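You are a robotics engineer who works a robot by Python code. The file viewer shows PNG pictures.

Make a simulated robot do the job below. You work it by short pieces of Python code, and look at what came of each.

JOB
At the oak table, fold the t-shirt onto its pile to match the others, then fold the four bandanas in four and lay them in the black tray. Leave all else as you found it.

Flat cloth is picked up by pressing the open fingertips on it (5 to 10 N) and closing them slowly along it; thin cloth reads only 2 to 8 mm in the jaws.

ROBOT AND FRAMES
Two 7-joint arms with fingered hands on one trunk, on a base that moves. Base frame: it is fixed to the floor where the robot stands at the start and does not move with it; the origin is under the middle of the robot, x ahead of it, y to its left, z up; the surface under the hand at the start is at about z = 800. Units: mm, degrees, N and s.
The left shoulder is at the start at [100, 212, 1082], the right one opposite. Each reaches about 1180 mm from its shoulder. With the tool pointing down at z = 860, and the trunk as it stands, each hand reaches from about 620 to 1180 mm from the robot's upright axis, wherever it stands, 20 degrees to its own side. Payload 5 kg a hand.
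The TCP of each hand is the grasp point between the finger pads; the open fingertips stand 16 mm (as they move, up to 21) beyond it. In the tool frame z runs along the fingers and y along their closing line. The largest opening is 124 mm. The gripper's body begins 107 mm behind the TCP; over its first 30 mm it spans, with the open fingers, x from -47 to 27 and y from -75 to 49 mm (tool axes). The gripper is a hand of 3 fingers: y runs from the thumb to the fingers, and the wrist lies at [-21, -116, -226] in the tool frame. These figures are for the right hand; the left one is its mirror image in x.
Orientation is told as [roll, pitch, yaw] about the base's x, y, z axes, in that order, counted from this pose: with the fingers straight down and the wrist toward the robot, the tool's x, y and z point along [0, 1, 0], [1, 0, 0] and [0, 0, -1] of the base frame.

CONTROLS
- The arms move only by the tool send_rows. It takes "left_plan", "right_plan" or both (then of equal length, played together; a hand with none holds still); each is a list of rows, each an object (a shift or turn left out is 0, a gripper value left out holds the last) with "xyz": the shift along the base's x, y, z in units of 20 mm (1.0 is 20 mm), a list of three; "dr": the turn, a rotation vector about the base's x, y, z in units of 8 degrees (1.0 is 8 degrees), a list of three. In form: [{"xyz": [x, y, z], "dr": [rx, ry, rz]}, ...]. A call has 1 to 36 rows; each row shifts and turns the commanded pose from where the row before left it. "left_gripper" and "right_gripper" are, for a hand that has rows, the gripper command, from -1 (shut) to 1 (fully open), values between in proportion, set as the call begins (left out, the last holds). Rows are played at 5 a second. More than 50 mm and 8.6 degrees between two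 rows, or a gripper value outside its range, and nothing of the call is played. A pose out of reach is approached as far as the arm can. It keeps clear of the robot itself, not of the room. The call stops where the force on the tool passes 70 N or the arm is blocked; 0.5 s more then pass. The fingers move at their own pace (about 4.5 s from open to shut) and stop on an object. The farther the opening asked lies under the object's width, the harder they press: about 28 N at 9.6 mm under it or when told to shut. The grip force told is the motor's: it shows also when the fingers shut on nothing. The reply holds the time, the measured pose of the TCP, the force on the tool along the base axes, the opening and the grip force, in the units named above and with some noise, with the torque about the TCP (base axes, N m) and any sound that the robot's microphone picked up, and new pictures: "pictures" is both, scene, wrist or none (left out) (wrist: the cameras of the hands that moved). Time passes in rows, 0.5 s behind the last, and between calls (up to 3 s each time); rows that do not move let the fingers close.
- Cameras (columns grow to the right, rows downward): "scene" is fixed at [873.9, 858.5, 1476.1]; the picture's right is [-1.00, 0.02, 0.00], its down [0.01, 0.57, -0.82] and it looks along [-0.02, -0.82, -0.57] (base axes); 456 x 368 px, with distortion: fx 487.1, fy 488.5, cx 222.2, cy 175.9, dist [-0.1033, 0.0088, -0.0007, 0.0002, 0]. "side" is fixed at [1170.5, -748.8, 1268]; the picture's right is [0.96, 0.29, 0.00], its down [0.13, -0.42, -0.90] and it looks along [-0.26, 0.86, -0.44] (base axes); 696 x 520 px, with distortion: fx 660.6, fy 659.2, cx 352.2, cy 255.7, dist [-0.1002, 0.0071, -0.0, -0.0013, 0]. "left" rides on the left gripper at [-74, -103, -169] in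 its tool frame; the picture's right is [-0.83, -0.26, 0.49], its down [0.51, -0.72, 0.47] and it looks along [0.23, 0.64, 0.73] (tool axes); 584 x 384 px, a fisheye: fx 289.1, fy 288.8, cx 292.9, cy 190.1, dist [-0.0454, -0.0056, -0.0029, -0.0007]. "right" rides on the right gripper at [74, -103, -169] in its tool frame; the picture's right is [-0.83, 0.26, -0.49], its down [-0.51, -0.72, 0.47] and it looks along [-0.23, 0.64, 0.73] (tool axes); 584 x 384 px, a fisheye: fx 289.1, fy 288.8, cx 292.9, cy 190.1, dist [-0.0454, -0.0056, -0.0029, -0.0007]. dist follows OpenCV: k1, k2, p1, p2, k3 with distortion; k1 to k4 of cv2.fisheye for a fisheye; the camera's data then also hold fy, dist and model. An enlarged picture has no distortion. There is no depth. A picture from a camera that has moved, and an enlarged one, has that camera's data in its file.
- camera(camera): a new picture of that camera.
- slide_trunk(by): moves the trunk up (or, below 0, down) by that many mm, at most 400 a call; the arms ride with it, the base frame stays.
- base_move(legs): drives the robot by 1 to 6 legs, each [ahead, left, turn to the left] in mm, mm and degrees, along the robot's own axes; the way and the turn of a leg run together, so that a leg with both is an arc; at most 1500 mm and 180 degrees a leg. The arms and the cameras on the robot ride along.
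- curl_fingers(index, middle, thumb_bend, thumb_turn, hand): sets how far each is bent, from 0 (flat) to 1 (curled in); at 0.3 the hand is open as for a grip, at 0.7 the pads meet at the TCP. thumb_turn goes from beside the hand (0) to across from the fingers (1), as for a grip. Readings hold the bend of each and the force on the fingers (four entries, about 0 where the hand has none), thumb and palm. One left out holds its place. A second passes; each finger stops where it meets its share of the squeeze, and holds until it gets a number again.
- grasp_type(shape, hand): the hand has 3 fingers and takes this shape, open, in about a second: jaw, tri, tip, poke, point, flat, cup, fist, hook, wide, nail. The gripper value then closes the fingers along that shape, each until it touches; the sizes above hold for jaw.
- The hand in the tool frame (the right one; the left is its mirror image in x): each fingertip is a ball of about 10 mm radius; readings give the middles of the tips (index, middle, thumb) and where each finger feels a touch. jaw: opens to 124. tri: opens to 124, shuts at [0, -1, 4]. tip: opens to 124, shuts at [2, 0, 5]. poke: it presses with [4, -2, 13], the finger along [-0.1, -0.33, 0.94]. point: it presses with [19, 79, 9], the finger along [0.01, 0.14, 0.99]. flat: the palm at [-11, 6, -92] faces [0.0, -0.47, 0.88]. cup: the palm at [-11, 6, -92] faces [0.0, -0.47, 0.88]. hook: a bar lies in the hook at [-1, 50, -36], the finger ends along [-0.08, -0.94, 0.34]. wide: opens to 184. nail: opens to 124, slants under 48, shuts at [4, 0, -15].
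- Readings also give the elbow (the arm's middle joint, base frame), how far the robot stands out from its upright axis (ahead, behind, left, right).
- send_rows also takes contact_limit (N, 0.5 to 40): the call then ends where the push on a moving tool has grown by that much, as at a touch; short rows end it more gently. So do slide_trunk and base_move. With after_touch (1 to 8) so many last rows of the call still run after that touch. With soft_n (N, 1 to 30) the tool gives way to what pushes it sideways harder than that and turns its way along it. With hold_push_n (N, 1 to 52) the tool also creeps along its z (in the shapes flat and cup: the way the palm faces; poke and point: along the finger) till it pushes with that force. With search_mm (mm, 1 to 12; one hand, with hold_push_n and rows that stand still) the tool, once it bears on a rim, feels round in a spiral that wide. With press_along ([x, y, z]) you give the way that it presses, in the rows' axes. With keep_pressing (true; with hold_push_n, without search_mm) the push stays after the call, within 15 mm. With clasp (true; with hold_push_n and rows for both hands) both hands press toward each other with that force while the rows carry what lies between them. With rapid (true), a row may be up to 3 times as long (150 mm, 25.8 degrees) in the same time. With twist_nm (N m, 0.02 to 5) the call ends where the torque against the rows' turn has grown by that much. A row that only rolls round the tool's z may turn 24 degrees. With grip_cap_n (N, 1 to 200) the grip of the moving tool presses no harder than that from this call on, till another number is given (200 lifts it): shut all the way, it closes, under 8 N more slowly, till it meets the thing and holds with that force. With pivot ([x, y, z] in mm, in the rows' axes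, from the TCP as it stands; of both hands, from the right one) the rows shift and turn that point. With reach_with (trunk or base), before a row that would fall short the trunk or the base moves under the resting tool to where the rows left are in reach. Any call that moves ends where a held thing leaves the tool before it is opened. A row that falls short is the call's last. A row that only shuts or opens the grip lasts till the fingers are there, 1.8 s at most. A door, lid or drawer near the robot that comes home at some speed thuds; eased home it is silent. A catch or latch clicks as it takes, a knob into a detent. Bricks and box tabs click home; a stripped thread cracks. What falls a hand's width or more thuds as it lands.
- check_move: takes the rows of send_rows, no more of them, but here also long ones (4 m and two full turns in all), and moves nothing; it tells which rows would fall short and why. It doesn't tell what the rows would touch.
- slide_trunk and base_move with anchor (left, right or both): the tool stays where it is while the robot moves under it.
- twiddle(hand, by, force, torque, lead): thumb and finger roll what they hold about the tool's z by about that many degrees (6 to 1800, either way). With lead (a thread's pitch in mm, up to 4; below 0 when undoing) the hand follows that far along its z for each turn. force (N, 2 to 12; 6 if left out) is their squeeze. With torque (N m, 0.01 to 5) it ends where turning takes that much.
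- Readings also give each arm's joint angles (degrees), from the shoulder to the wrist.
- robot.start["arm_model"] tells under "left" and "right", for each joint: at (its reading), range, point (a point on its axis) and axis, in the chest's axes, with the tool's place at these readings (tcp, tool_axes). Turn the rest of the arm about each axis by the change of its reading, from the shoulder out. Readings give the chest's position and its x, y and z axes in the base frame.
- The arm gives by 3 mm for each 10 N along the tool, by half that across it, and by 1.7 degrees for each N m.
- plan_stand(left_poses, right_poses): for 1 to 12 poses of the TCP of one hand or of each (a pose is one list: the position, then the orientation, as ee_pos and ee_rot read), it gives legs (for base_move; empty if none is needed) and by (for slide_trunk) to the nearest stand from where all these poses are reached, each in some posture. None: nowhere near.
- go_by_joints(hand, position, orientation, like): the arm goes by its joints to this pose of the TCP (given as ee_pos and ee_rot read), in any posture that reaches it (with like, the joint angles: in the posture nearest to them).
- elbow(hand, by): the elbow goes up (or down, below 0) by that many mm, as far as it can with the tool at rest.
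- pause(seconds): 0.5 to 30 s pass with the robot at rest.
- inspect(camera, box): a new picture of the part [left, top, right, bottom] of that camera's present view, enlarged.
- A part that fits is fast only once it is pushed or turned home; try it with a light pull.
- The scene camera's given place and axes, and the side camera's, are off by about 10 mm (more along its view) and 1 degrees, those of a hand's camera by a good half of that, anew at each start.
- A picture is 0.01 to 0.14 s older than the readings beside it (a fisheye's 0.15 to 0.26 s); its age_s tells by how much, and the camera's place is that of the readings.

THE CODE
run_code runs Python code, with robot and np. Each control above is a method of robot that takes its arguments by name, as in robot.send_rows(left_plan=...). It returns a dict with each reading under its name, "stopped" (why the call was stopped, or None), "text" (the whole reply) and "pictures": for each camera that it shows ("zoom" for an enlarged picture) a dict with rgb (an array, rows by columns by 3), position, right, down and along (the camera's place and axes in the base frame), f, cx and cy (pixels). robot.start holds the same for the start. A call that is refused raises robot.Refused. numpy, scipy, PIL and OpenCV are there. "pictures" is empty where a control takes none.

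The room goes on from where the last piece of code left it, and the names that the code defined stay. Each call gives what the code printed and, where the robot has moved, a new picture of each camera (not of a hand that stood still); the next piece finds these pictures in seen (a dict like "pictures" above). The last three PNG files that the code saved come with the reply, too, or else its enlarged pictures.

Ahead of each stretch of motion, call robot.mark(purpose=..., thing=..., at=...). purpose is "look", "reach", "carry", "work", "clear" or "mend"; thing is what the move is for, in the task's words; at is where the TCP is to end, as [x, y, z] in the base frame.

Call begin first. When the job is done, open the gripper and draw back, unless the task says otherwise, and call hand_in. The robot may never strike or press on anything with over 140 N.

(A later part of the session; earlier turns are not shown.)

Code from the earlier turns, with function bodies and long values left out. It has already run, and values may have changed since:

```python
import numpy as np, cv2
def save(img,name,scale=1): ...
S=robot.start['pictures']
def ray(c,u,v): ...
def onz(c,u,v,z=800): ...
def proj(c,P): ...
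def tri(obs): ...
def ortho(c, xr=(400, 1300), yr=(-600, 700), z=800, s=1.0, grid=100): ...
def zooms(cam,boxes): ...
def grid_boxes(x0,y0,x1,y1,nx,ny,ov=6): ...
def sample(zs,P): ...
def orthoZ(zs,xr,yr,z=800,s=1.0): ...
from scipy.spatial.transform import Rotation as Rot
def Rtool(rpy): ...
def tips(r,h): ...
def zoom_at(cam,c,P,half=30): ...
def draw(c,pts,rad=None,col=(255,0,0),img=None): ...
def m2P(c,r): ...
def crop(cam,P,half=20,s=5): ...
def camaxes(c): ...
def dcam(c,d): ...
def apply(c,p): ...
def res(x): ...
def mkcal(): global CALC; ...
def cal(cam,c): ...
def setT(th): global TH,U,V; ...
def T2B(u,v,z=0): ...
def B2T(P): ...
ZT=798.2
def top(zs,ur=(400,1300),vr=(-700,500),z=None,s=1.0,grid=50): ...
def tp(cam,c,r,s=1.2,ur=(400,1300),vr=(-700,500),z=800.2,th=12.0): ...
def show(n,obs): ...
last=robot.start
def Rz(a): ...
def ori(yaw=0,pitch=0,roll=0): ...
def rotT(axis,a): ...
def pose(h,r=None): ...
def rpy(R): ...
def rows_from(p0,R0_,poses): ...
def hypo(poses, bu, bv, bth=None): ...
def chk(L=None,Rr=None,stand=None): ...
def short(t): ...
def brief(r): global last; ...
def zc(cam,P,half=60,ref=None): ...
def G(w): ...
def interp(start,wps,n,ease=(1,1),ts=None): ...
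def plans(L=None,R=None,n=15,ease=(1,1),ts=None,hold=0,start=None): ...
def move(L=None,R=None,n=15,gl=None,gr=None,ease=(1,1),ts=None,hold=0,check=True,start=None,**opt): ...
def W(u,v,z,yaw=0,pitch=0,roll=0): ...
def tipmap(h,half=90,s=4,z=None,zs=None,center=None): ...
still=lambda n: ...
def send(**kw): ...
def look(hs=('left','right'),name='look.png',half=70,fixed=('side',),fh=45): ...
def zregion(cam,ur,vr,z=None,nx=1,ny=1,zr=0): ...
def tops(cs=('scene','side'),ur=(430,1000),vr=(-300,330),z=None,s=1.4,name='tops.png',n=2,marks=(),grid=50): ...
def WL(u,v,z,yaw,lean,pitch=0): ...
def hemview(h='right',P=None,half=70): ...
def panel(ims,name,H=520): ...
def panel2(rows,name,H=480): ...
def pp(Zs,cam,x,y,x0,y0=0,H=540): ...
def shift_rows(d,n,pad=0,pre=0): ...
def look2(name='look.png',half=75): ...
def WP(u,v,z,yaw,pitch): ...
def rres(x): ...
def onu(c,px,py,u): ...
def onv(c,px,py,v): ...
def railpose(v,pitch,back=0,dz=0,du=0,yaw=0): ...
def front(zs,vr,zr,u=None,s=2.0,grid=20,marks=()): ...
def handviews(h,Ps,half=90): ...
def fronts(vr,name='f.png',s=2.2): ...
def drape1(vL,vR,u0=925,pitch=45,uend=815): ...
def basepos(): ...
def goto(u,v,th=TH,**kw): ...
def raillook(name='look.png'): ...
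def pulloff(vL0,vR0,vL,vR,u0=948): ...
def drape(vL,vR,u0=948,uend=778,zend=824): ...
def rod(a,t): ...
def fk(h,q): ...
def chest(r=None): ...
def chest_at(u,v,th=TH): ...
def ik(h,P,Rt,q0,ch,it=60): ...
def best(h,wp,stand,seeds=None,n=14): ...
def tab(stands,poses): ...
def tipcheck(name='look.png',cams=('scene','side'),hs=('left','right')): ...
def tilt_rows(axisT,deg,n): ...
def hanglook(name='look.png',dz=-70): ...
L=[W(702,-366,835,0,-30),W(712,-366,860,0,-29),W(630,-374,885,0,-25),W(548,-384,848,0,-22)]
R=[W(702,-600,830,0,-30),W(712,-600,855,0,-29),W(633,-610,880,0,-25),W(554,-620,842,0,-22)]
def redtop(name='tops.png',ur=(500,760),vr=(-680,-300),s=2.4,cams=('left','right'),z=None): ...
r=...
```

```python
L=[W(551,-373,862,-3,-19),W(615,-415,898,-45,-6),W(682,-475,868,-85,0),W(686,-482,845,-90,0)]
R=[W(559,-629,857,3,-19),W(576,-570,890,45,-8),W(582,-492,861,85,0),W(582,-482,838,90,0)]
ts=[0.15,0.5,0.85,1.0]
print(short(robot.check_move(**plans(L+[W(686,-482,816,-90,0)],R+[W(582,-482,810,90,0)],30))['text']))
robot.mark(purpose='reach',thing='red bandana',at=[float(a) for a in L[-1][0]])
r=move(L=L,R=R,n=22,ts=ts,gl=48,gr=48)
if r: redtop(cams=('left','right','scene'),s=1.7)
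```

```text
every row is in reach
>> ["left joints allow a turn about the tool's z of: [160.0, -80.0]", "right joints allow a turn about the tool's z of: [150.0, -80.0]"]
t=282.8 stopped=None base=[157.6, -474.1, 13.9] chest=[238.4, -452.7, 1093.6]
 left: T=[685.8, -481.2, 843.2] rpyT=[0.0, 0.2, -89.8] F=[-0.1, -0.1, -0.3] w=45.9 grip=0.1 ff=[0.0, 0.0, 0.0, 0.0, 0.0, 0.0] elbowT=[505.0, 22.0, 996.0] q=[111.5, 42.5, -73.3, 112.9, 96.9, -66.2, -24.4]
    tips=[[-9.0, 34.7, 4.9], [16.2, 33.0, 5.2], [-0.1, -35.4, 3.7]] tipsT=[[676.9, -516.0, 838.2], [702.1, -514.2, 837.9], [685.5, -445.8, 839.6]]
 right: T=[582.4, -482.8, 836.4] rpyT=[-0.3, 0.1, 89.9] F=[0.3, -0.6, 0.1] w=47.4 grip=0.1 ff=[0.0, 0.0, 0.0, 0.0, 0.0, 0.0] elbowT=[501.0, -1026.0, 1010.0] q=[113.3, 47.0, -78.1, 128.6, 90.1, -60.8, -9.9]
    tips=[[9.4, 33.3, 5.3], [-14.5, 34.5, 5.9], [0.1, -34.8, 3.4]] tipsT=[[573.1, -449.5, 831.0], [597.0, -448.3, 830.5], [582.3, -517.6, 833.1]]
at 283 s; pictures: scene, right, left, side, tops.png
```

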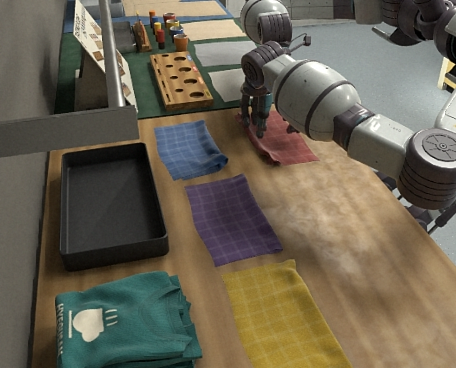

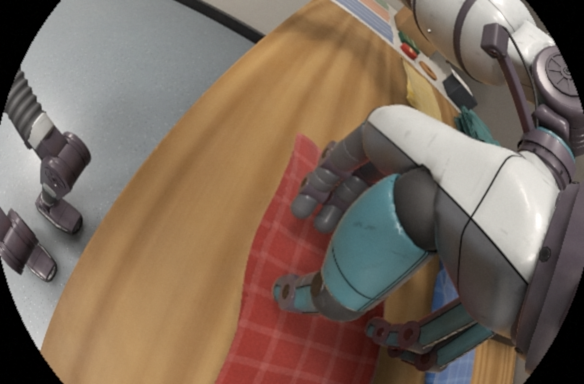

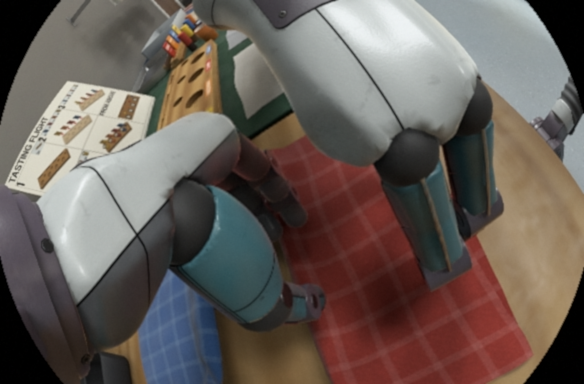

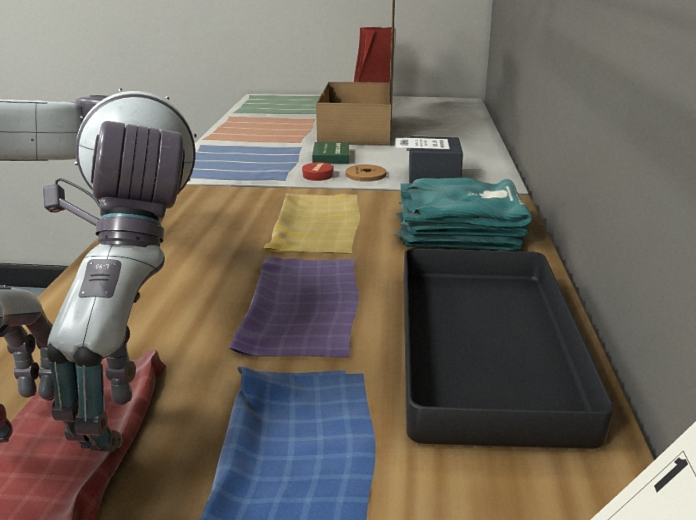

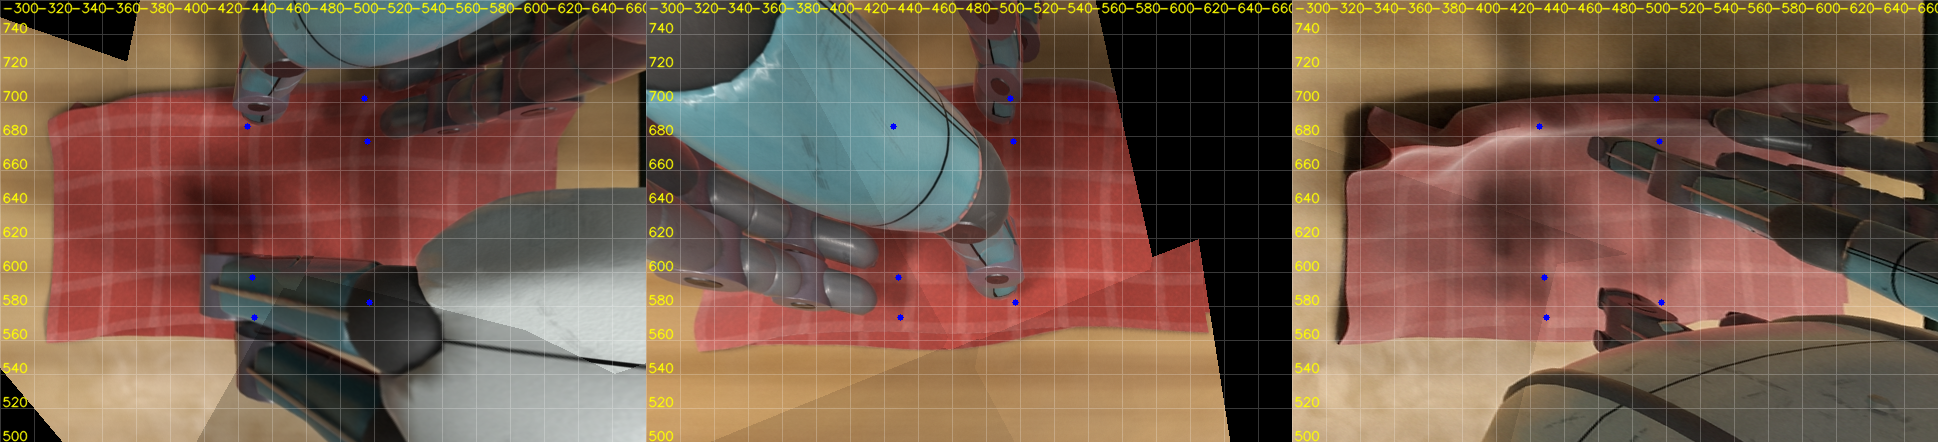

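```python
r=send(left_plan=shift_rows((-1.5,1,-18),4,pad=4),right_plan=shift_rows((0.5,2.5,-18),4,pad=4),hold_push_n=7)
r=send(left_plan=still(12),right_plan=still(12),left_gripper=-1,right_gripper=-1,hold_push_n=7)
def pinchlook():
    m=(pose('left')[0]+pose('right')[0])/2
    o=[zc('left',pose('left')[0],60)['rgb'],zc('right',pose('right')[0],60)['rgb']]
    for cam,half in (('scene',40),('side',85)):
        try: o.append(zc(cam,m,half)['rgb'])
        except Exception as e: pass
    return o
a=pinchlook()
panel2([a[:2],a[2:]],'look.png',H=520)
```

```text
t=284.8 stopped=None base=[157.6, -474.1, 13.9] chest=[237.4, -453.0, 1093.9]
 left: T=[684.1, -480.6, 820.6] rpyT=[0.2, 0.1, -89.7] F=[1.2, 0.6, 6.3] w=48.0 grip=0.0 ff=[0.0, 0.0, 0.0, 0.1, 0.1, 0.0] elbowT=[501.0, 23.0, 983.0] q=[109.5, 42.8, -73.7, 113.0, 95.2, -65.0, -25.1]
    tips=[[-7.3, 33.0, 5.2], [15.3, 33.7, 4.6], [-0.1, -35.4, 3.7]] tipsT=[[677.0, -513.7, 815.3], [699.6, -514.3, 816.0], [683.8, -445.2, 817.0]]
 right: T=[582.3, -479.9, 814.6] rpyT=[-0.3, 0.0, 89.9] F=[-0.3, -1.3, 8.6] w=45.9 grip=0.0 ff=[0.1, 0.0, 0.0, 0.0, 0.0, 0.0] elbowT=[499.0, -1024.0, 996.0] q=[111.2, 46.7, -78.9, 128.2, 87.8, -59.8, -10.3]
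    tips=[[8.6, 32.9, 5.1], [-14.5, 34.5, 5.9], [-0.1, -35.4, 3.8]] tipsT=[[573.7, -447.0, 809.5], [596.8, -445.4, 808.8], [582.3, -515.3, 810.8]]
t=289.4 stopped=None base=[157.6, -474.1, 13.9] chest=[237.5, -453.0, 1093.9]
 left: T=[684.2, -480.5, 822.2] rpyT=[0.1, 0.2, -89.7] F=[-1.7, -1.1, 6.7] w=0.0 grip=28.2 ff=[0.1, 0.1, 0.0, 0.0, 0.0, 0.0] elbowT=[501.0, 23.0, 984.0] q=[109.6, 42.7, -73.7, 113.0, 95.3, -65.2, -25.0]
    tips=[[-10.0, 5.4, 6.5], [12.8, 2.7, 5.4], [-0.9, -12.3, 4.9]] tipsT=[[674.2, -485.9, 815.7], [697.0, -483.1, 816.8], [683.2, -468.2, 817.3]]
 right: T=[583.3, -479.9, 814.8] rpyT=[-0.5, 0.1, 89.9] F=[3.1, 0.2, 7.0] w=0.0 grip=28.1 ff=[0.0, 0.1, 0.0, 0.0, 0.0, 0.0] elbowT=[500.0, -1024.0, 996.0] q=[111.3, 46.6, -78.9, 128.2, 87.6, -59.9, -10.3]
    tips=[[7.6, 5.9, 5.2], [-16.2, 6.3, 3.4], [-0.7, -11.7, 3.3]] tipsT=[[575.7, -474.0, 809.5], [599.5, -473.7, 811.5], [584.0, -491.6, 811.5]]
at 289 s; pictures: scene, right, left, side, look.png
```

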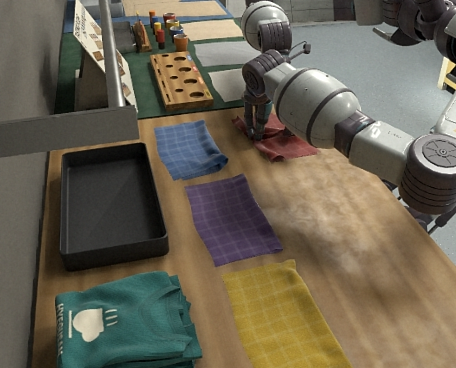

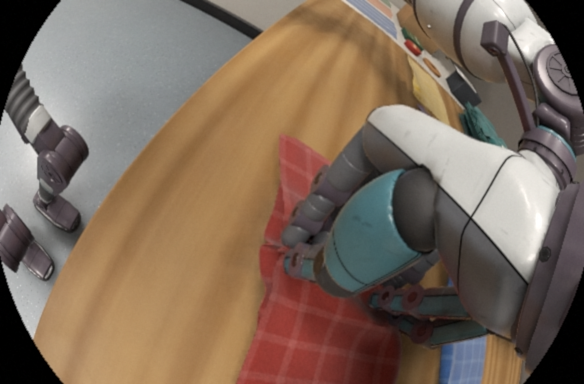

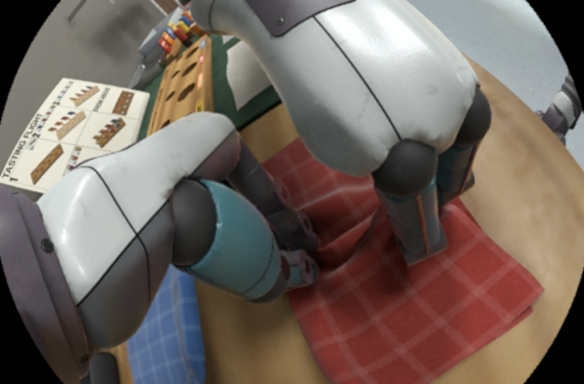

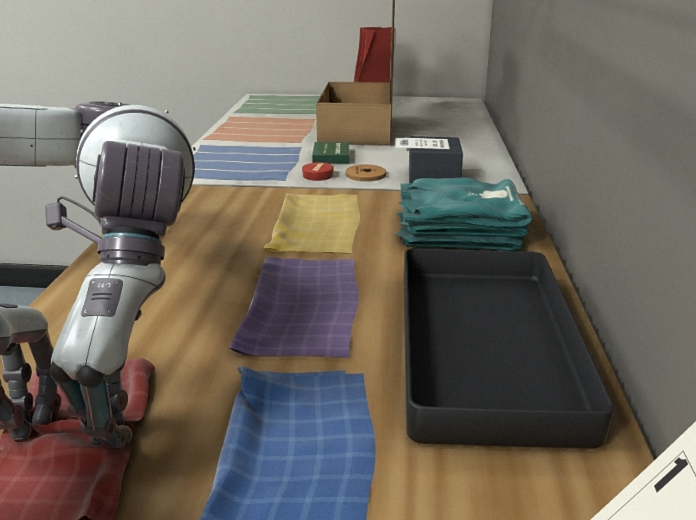

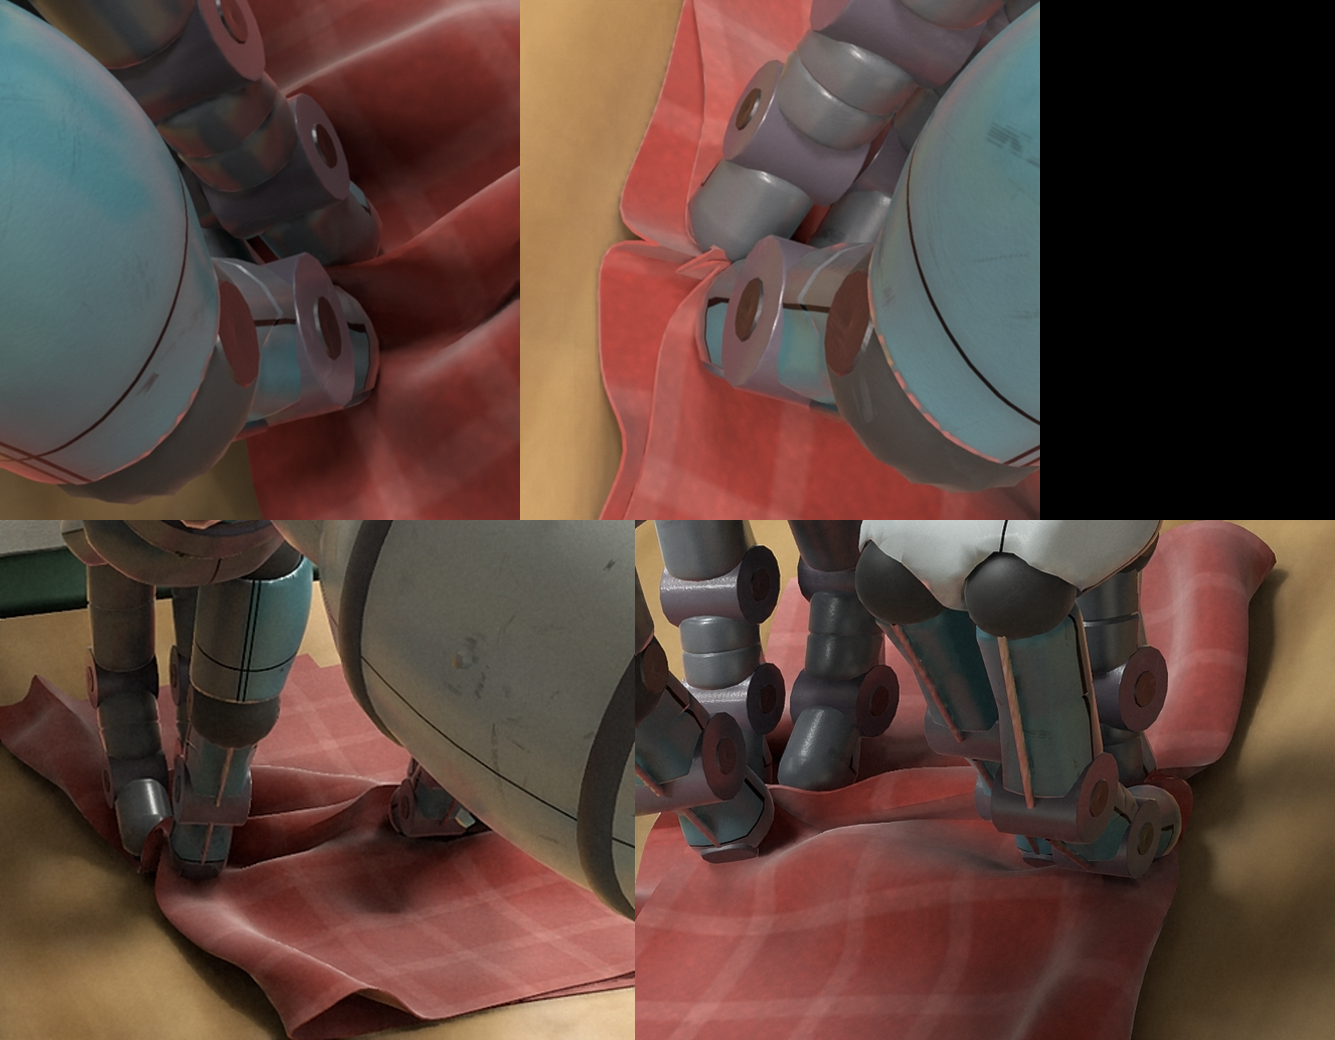

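```python
robot.mark(purpose='work',thing='red bandana',at=[float(a) for a in T2B(684,-480,995)])
r=send(left_plan=shift_rows((-1,0,38),5),right_plan=shift_rows((1,0,40),5))
a=pinchlook()
panel2([a[:2],a[2:]],'look.png',H=520)
```

```text
t=290.9 stopped=None base=[157.6, -474.2, 13.9] chest=[238.1, -452.7, 1093.7]
 left: T=[683.1, -480.2, 856.2] rpyT=[0.1, 0.2, -89.7] F=[-1.5, -0.7, -0.3] w=0.0 grip=28.1 ff=[0.1, 0.0, 0.1, 0.0, 0.1, 0.1] elbowT=[505.0, 22.0, 997.0] q=[111.6, 42.5, -71.7, 113.4, 97.3, -67.5, -23.6]
    tips=[[-10.0, 5.4, 6.5], [12.8, 2.7, 5.4], [-0.9, -12.3, 4.9]] tipsT=[[673.2, -485.7, 849.7], [696.0, -482.8, 850.8], [682.2, -467.9, 851.3]]
 right: T=[583.7, -480.3, 852.6] rpyT=[-0.4, 0.1, 90.0] F=[1.7, 0.3, 0.1] w=0.0 grip=28.5 ff=[0.0, 0.0, 0.1, 0.0, 0.0, 0.1] elbowT=[505.0, -1023.0, 1012.0] q=[113.7, 46.4, -76.2, 128.4, 91.2, -62.4, -9.4]
    tips=[[11.2, 3.2, 5.2], [-14.2, 5.0, 4.5], [0.3, -10.5, 2.6]] tipsT=[[572.5, -477.1, 847.3], [597.9, -475.3, 848.2], [583.4, -490.8, 850.0]]
at 291 s; pictures: scene, right, left, side, look.png
```

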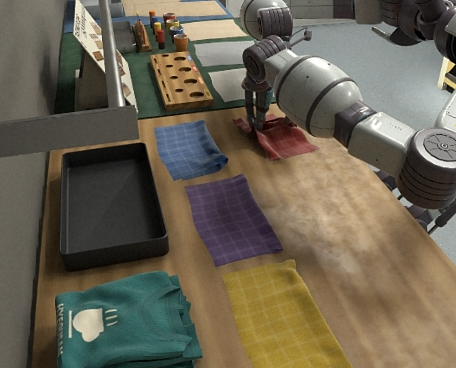

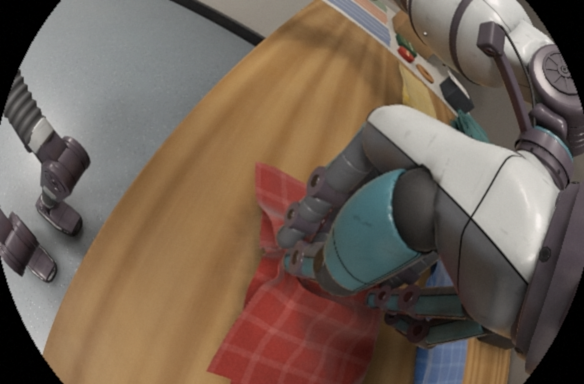

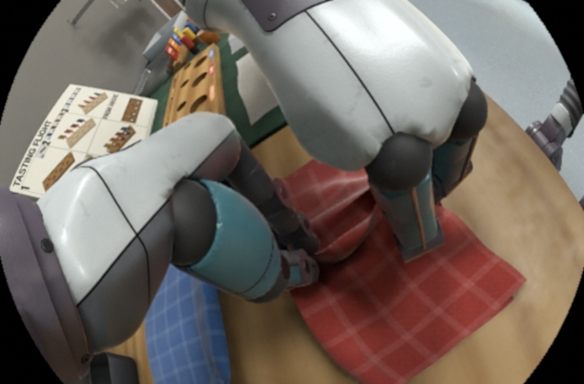

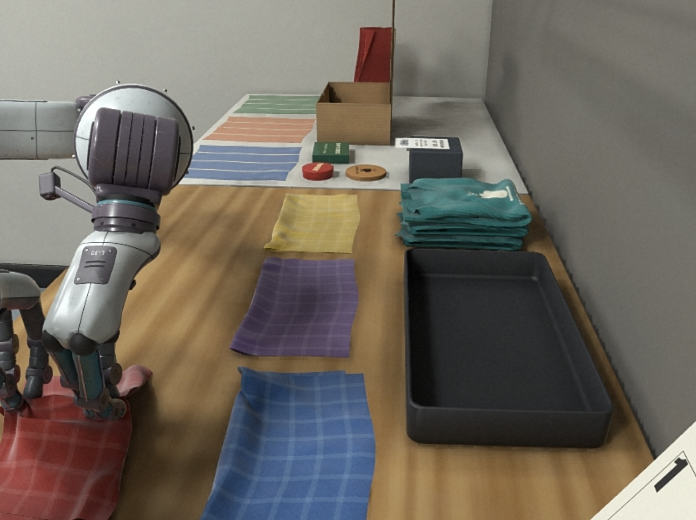

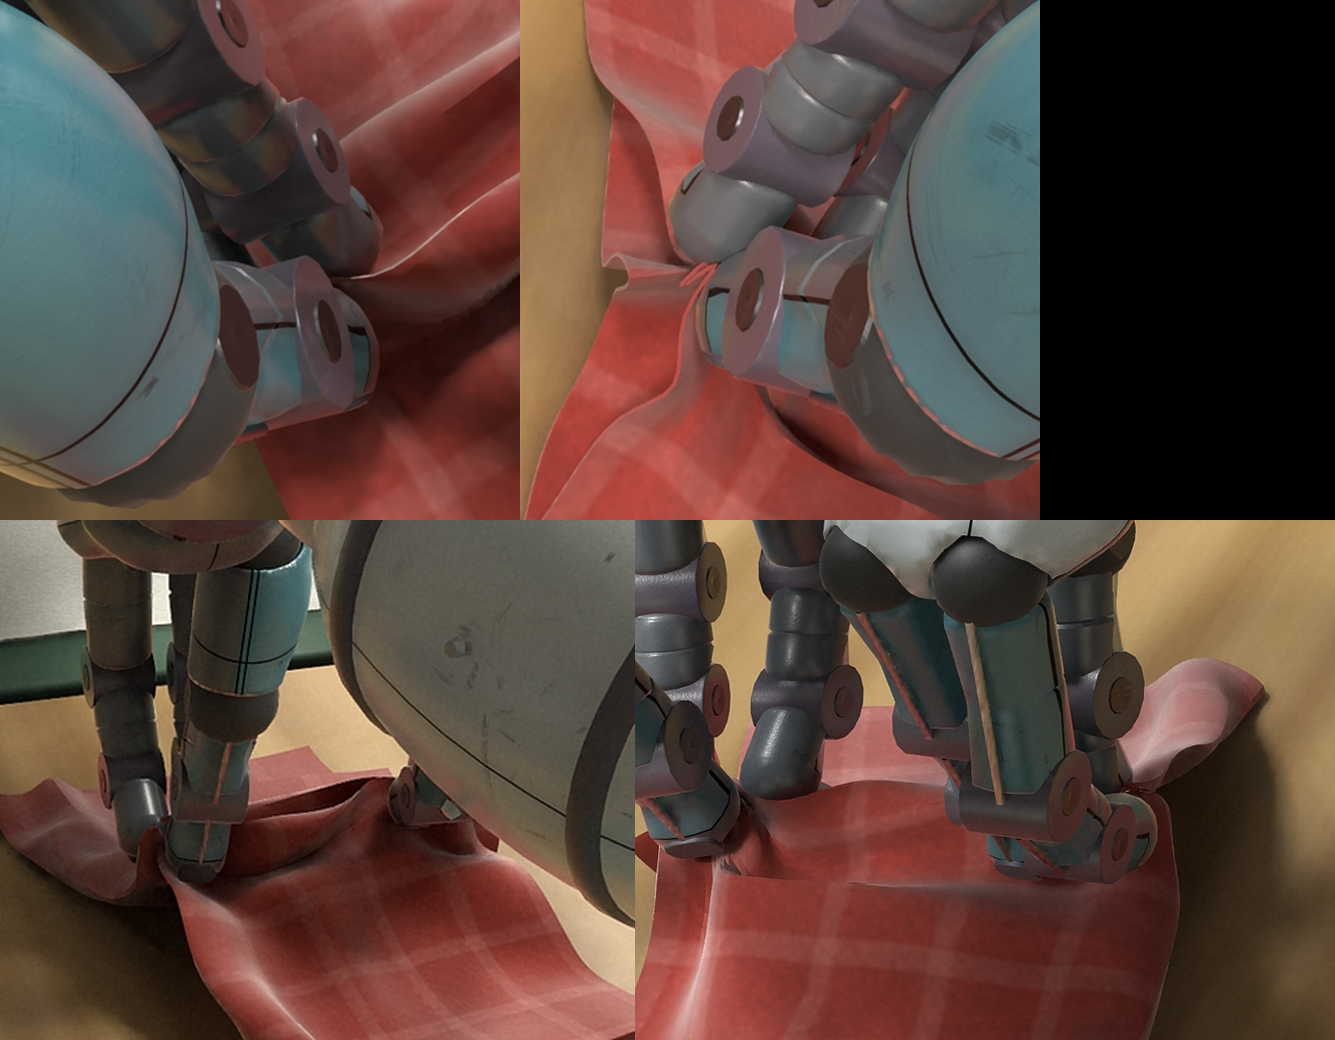

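```python
L=[W(683,-480,925,-90,5),W(683,-480,1000,-90,15)]
R=[W(584.5,-480,920,90,5),W(584.5,-480,995,90,15)]
r=move(L=L,R=R,n=11)
def hang2(name='look.png'):
    m=(pose('left')[0]+pose('right')[0])/2+np.array([0,0,-70]); o=[]
    for cam,half in (('left',90),('right',90),('scene',45),('side',95)):
        try: o.append(zc(cam,m,half)['rgb'])
        except Exception as e: pass
    panel2([o[:2],o[2:]],name,H=540)
if r: hang2()
```

```text
>> ["left joints allow a turn about the tool's z of: [160.0, -180.0]", "right joints allow a turn about the tool's z of: [160.0, -180.0]"]
t=293.5 stopped=None base=[157.6, -474.2, 13.9] chest=[238.3, -452.7, 1093.4]
 left: T=[684.1, -479.9, 999.8] rpyT=[-0.1, -15.0, -89.8] F=[-2.8, -1.0, -0.1] w=0.0 grip=28.0 ff=[0.1, 0.1, 0.0, 0.1, 0.1, 0.0] elbowT=[493.0, 42.0, 1021.0] q=[113.9, 45.4, -60.6, 112.5, 112.0, -65.0, -26.6]
    tips=[[-10.1, 5.1, 6.4], [12.8, 2.7, 5.4], [-0.9, -12.3, 4.9]] tipsT=[[674.0, -486.6, 995.0], [696.9, -483.9, 995.3], [683.2, -469.3, 991.9]]
 right: T=[585.0, -480.1, 994.5] rpyT=[0.2, -15.1, 90.2] F=[2.4, 0.4, -0.1] w=0.0 grip=28.2 ff=[0.1, 0.1, 0.1, 0.1, 0.0, 0.1] elbowT=[481.0, -1052.0, 1042.0] q=[116.8, 50.9, -64.5, 127.7, 108.6, -57.2, -14.6]
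    tips=[[10.8, 3.5, 4.9], [-14.2, 5.0, 4.5], [0.3, -10.5, 2.6]] tipsT=[[574.1, -475.5, 990.7], [599.1, -474.1, 991.4], [584.7, -489.6, 989.3]]
at 294 s; pictures: scene, right, left, side, look.png
```

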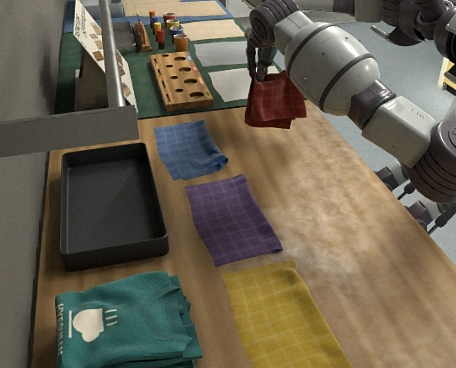

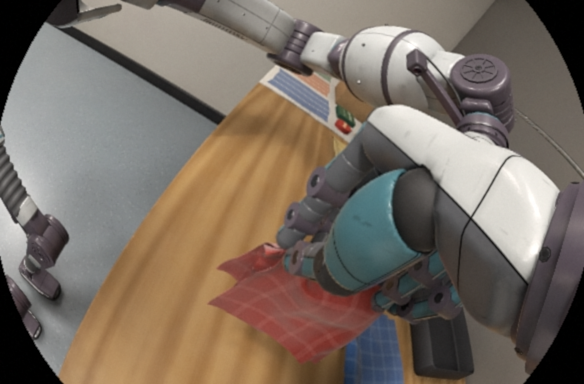

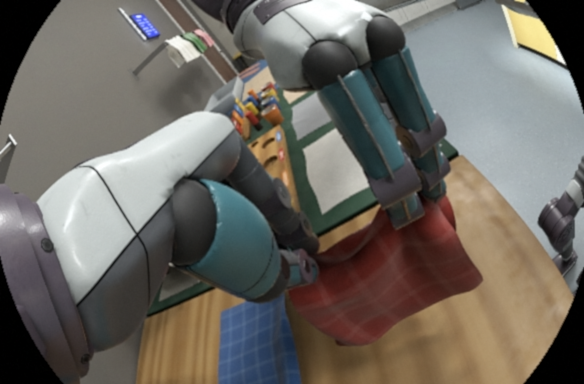

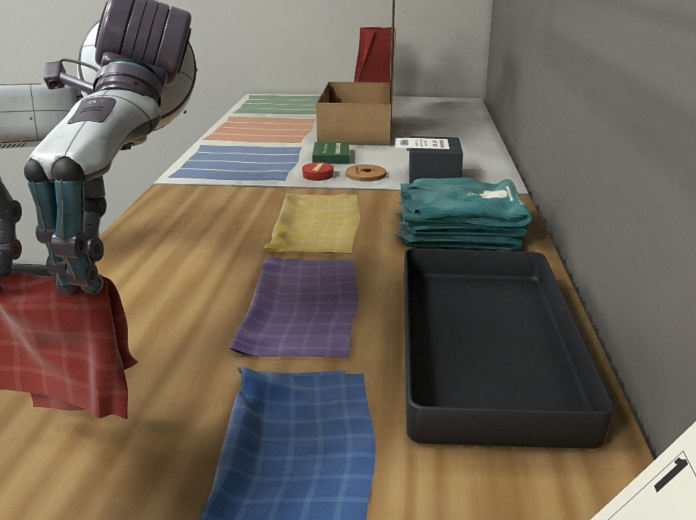

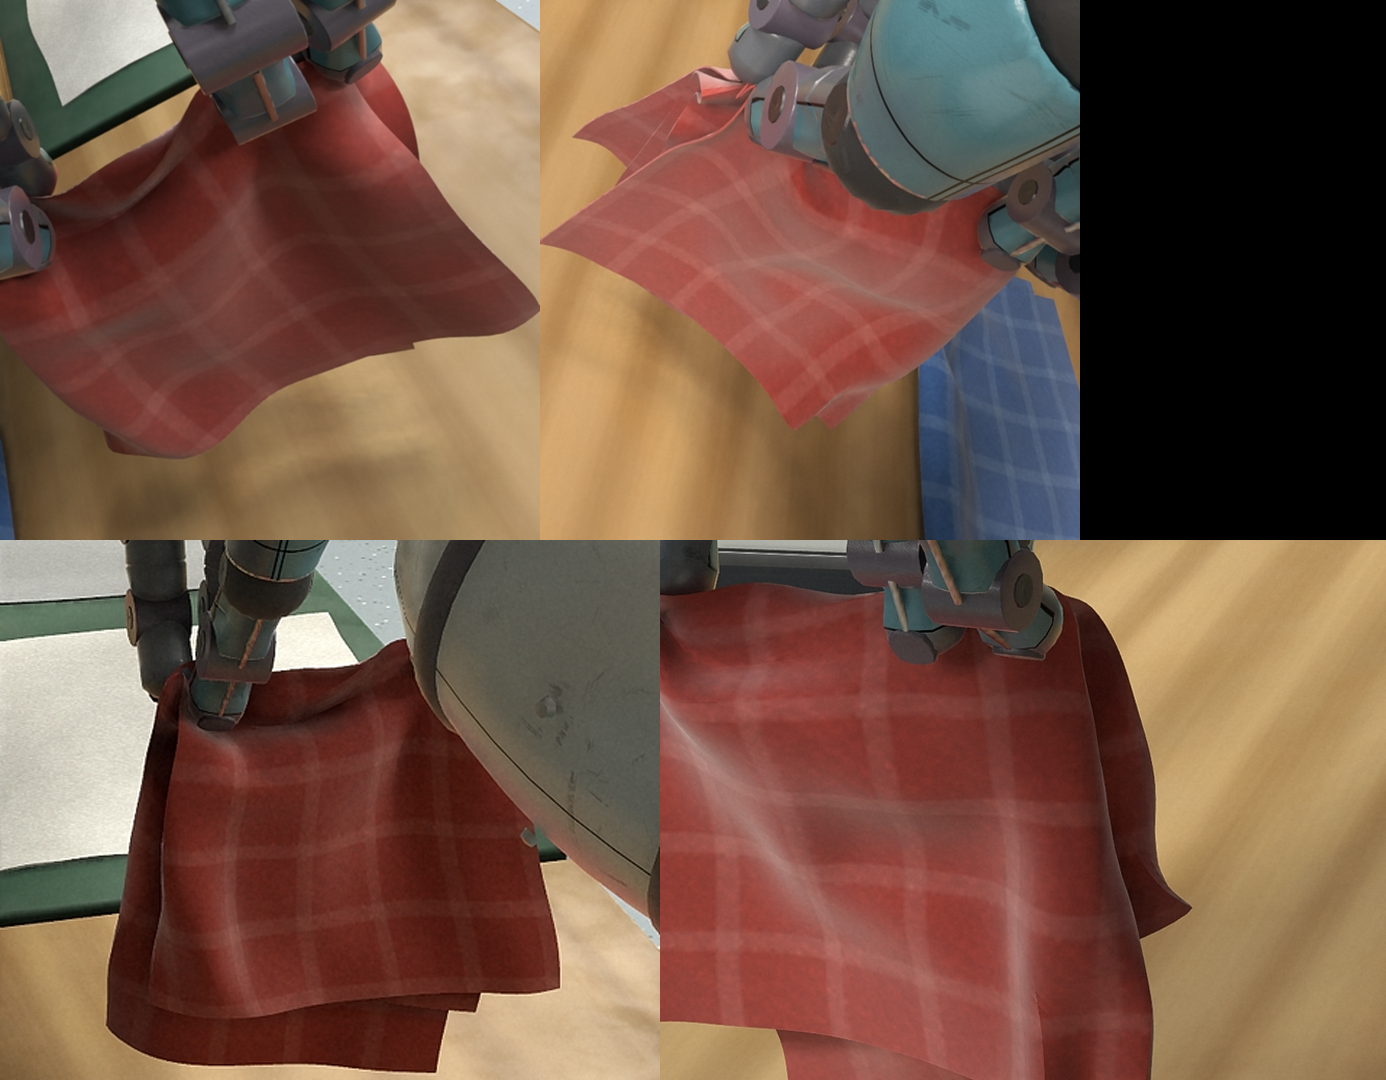

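```python
def pair(u,v,z,tilt,leanL,leanR,d=98,dzl=5,yaw=0):
    """u,v,z: far (left) TCP in true height; near (right) TCP d along the tilted fold line"""
    M=rotT((0,0,1),yaw)@rotT((0,1,0),-tilt)
    pL=T2B(u,v,z); pR=pL+M@T2B(-d,0,0)
    return (pL+np.array([0,0,dzl]),M@rotT((1,0,0),-leanL)@ori(-90)),(pR,M@rotT((1,0,0),-leanR)@ori(90))
def pairs(lst,**kw):
    o=[pair(*a,**kw) for a in lst]; return [x[0] for x in o],[x[1] for x in o]
a,b=pair(684,-480,995,0,15,-15); print(np.round(B2T(a[0])),np.round(B2T(b[0])),np.degrees(Rot.from_matrix(a[1]@pose('left')[1].T).magnitude()),np.degrees(Rot.from_matrix(b[1]@pose('right')[1].T).magnitude()))
L,R=pairs([(735,-480,1025,22,12,-12),(790,-480,1045,45,10,-10)],d=97.5)
robot.mark(purpose='carry',thing='red bandana',at=[float(a) for a in L[-1][0]])
r=move(L=L,R=R,n=13)
if r: hang2()
```

```text
[ 684. -480. 1000.] [ 586. -480.  995.] 0.19911611868999338 0.33282562177678554
>> ["left joints allow a turn about the tool's z of: [180.0, -110.0]", "right joints allow a turn about the tool's z of: [170.0, -210.0]"]
t=297.2 stopped=None base=[157.6, -474.1, 13.9] chest=[238.1, -452.5, 1093.8]
 left: T=[789.9, -479.6, 1050.4] rpyT=[45.6, -6.9, -97.5] F=[-2.8, -1.1, -1.2] w=0.0 grip=27.6 ff=[0.0, 0.0, 0.0, 0.0, 0.0, 0.0] elbowT=[491.0, 47.0, 1041.0] q=[117.0, 46.1, -61.8, 118.1, 79.5, -52.4, -38.3]
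    tips=[[-10.1, 5.1, 6.4], [12.8, 2.7, 5.4], [-0.9, -12.3, 4.9]] tipsT=[[786.5, -485.7, 1039.4], [802.3, -483.3, 1056.1], [794.2, -468.4, 1044.9]]
 right: T=[720.4, -479.4, 976.0] rpyT=[-45.4, -7.2, 96.7] F=[1.4, 0.2, 1.3] w=0.0 grip=28.0 ff=[0.0, 0.0, 0.0, 0.0, 0.0, 0.1] elbowT=[482.0, -1048.0, 1027.0] q=[114.7, 50.5, -69.1, 130.7, 63.7, -48.4, -22.0]
    tips=[[10.8, 2.8, 5.2], [-16.1, 3.6, 4.2], [-0.3, -9.7, 3.0]] tipsT=[[716.0, -475.7, 965.1], [734.3, -475.3, 984.9], [723.8, -488.5, 972.9]]
at 298 s; pictures: scene, right, left, side, look.png
```

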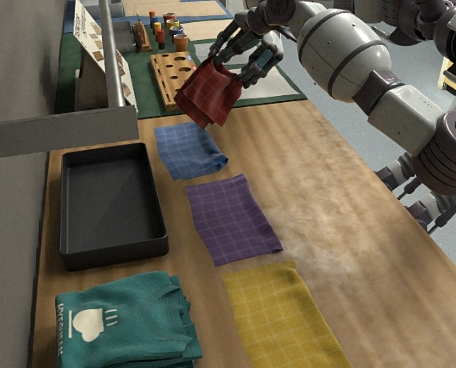

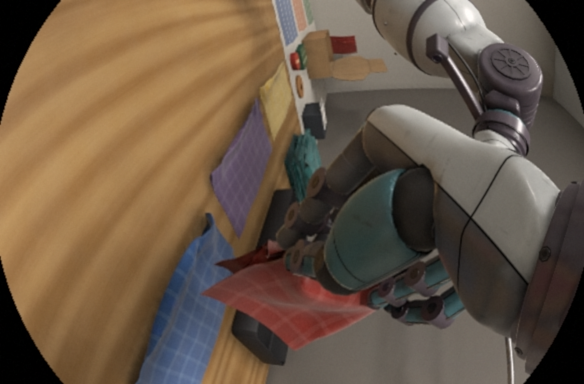

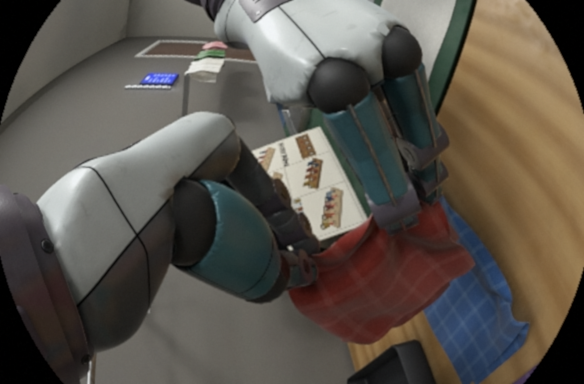

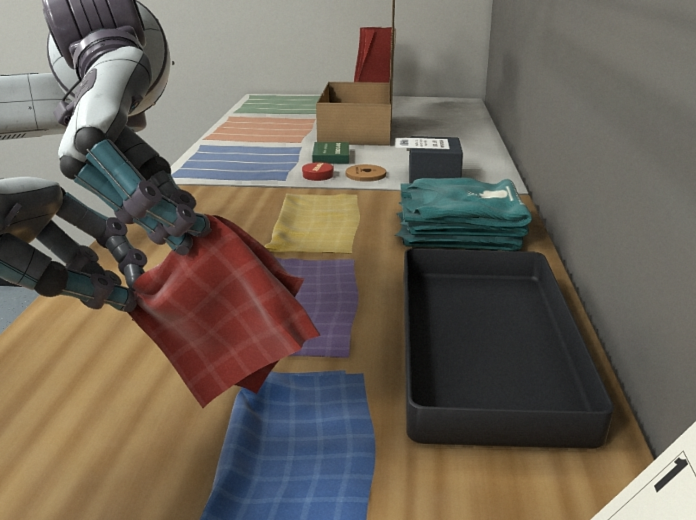

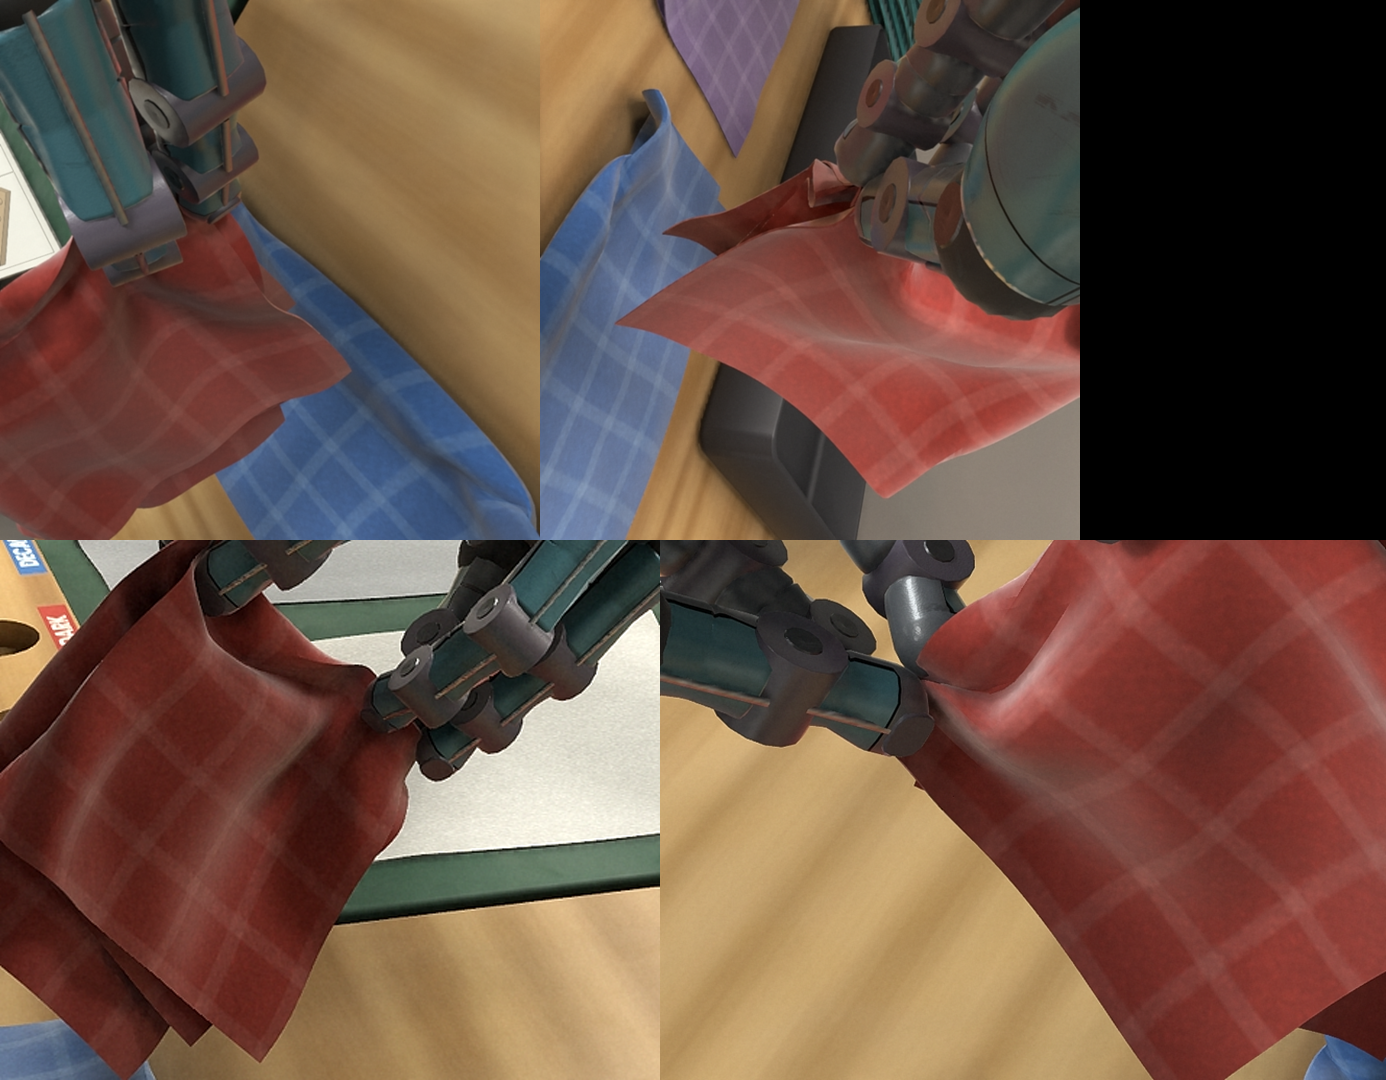

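```python
def uzview(cam,v,ur,zr,s=3,grid=20,n=2):
    c=cal(cam,S[cam]); P=[T2B(u,v,z) for u in ur for z in zr]; uv=proj(c,P); H,Wd=c['rgb'].shape[:2]
    x0,y0=np.clip(uv.min(0)-3,0,[Wd,H]); x1,y1=np.clip(uv.max(0)+3,0,[Wd,H])
    zs=[cal(cam,q) for q in zooms(cam,grid_boxes(x0,y0,x1,y1,n,n,4))]
    zz=zr[1]-np.arange(int((zr[1]-zr[0])*s))/s; us=ur[0]+np.arange(int((ur[1]-ur[0])*s))/s
    A,B=np.meshgrid(zz,us,indexing='ij'); P=B[...,None]*U+v*V+A[...,None]*np.array([0,0,1.])
    im=np.ascontiguousarray(sample(zs,P)); im=np.ascontiguousarray((255*(im/255.)**0.75).astype(np.uint8)); ov=im.copy()
    for a in range(int(np.ceil(zr[0]/grid))*grid,int(zr[1])+1,grid): r_=int((zr[1]-a)*s); cv2.line(ov,(0,r_),(im.shape[1],r_),(255,255,255),1)
    for b in range(int(np.ceil(ur[0]/grid))*grid,int(ur[1])+1,grid): q=int((b-ur[0])*s); cv2.line(ov,(q,0),(q,im.shape[0]),(255,255,255),1)
    im=cv2.addWeighted(im,0.8,ov,0.2,0)
    for a in range(int(np.ceil(zr[0]/grid))*grid,int(zr[1])+1,grid): cv2.putText(im,str(a),(2,int((zr[1]-a)*s)-2),0,0.4,(0,255,255),1,cv2.LINE_AA)
    for b in range(int(np.ceil(ur[0]/grid))*grid,int(ur[1])+1,grid): cv2.putText(im,str(b),(int((b-ur[0])*s)+2,12),0,0.4,(0,255,255),1,cv2.LINE_AA)
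    return im
save(np.hstack([uzview('scene',-475,(680,940),(820,1090)),uzview('side',-485,(680,940),(820,1090))]),'uz.png')
```

```text
at 298 s; pictures: uz.png
```

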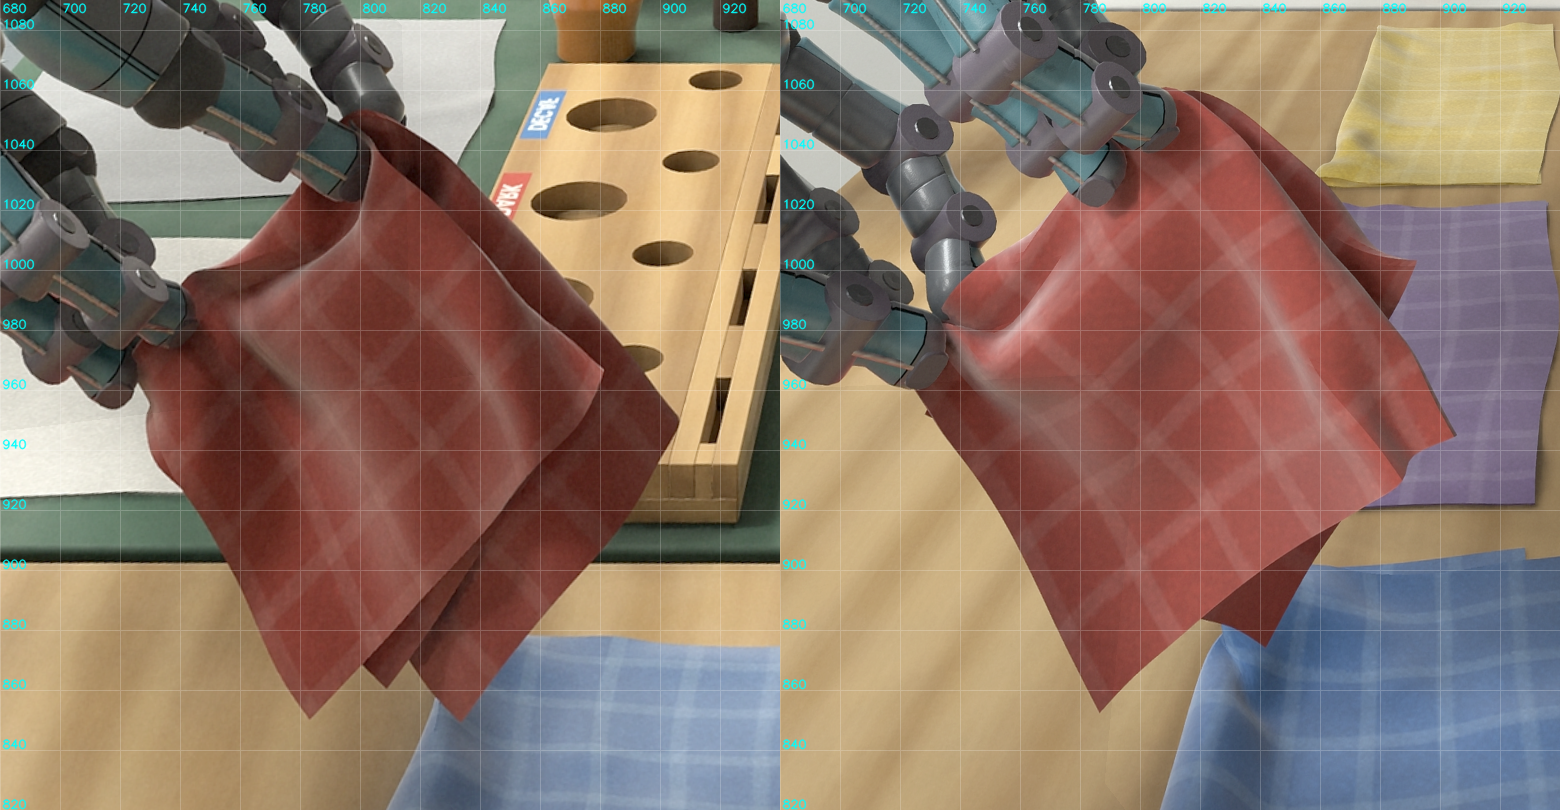

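```python
P=pose('right')[0]+pose('right')[1]@np.array([12,-2,22])
def gam(im,g=0.75): return (255*(im/255.)**g).astype(np.uint8)
panel2([[gam(zc('right',P,32)['rgb']),gam(zc('right',P+pose('right')[1]@np.array([0,0,50]),55)['rgb'])],[gam(zc('left',P,45)['rgb']),gam(zc('scene',P,18)['rgb'])]],'look.png',H=700)
```

```text
at 298 s; pictures: look.png
```

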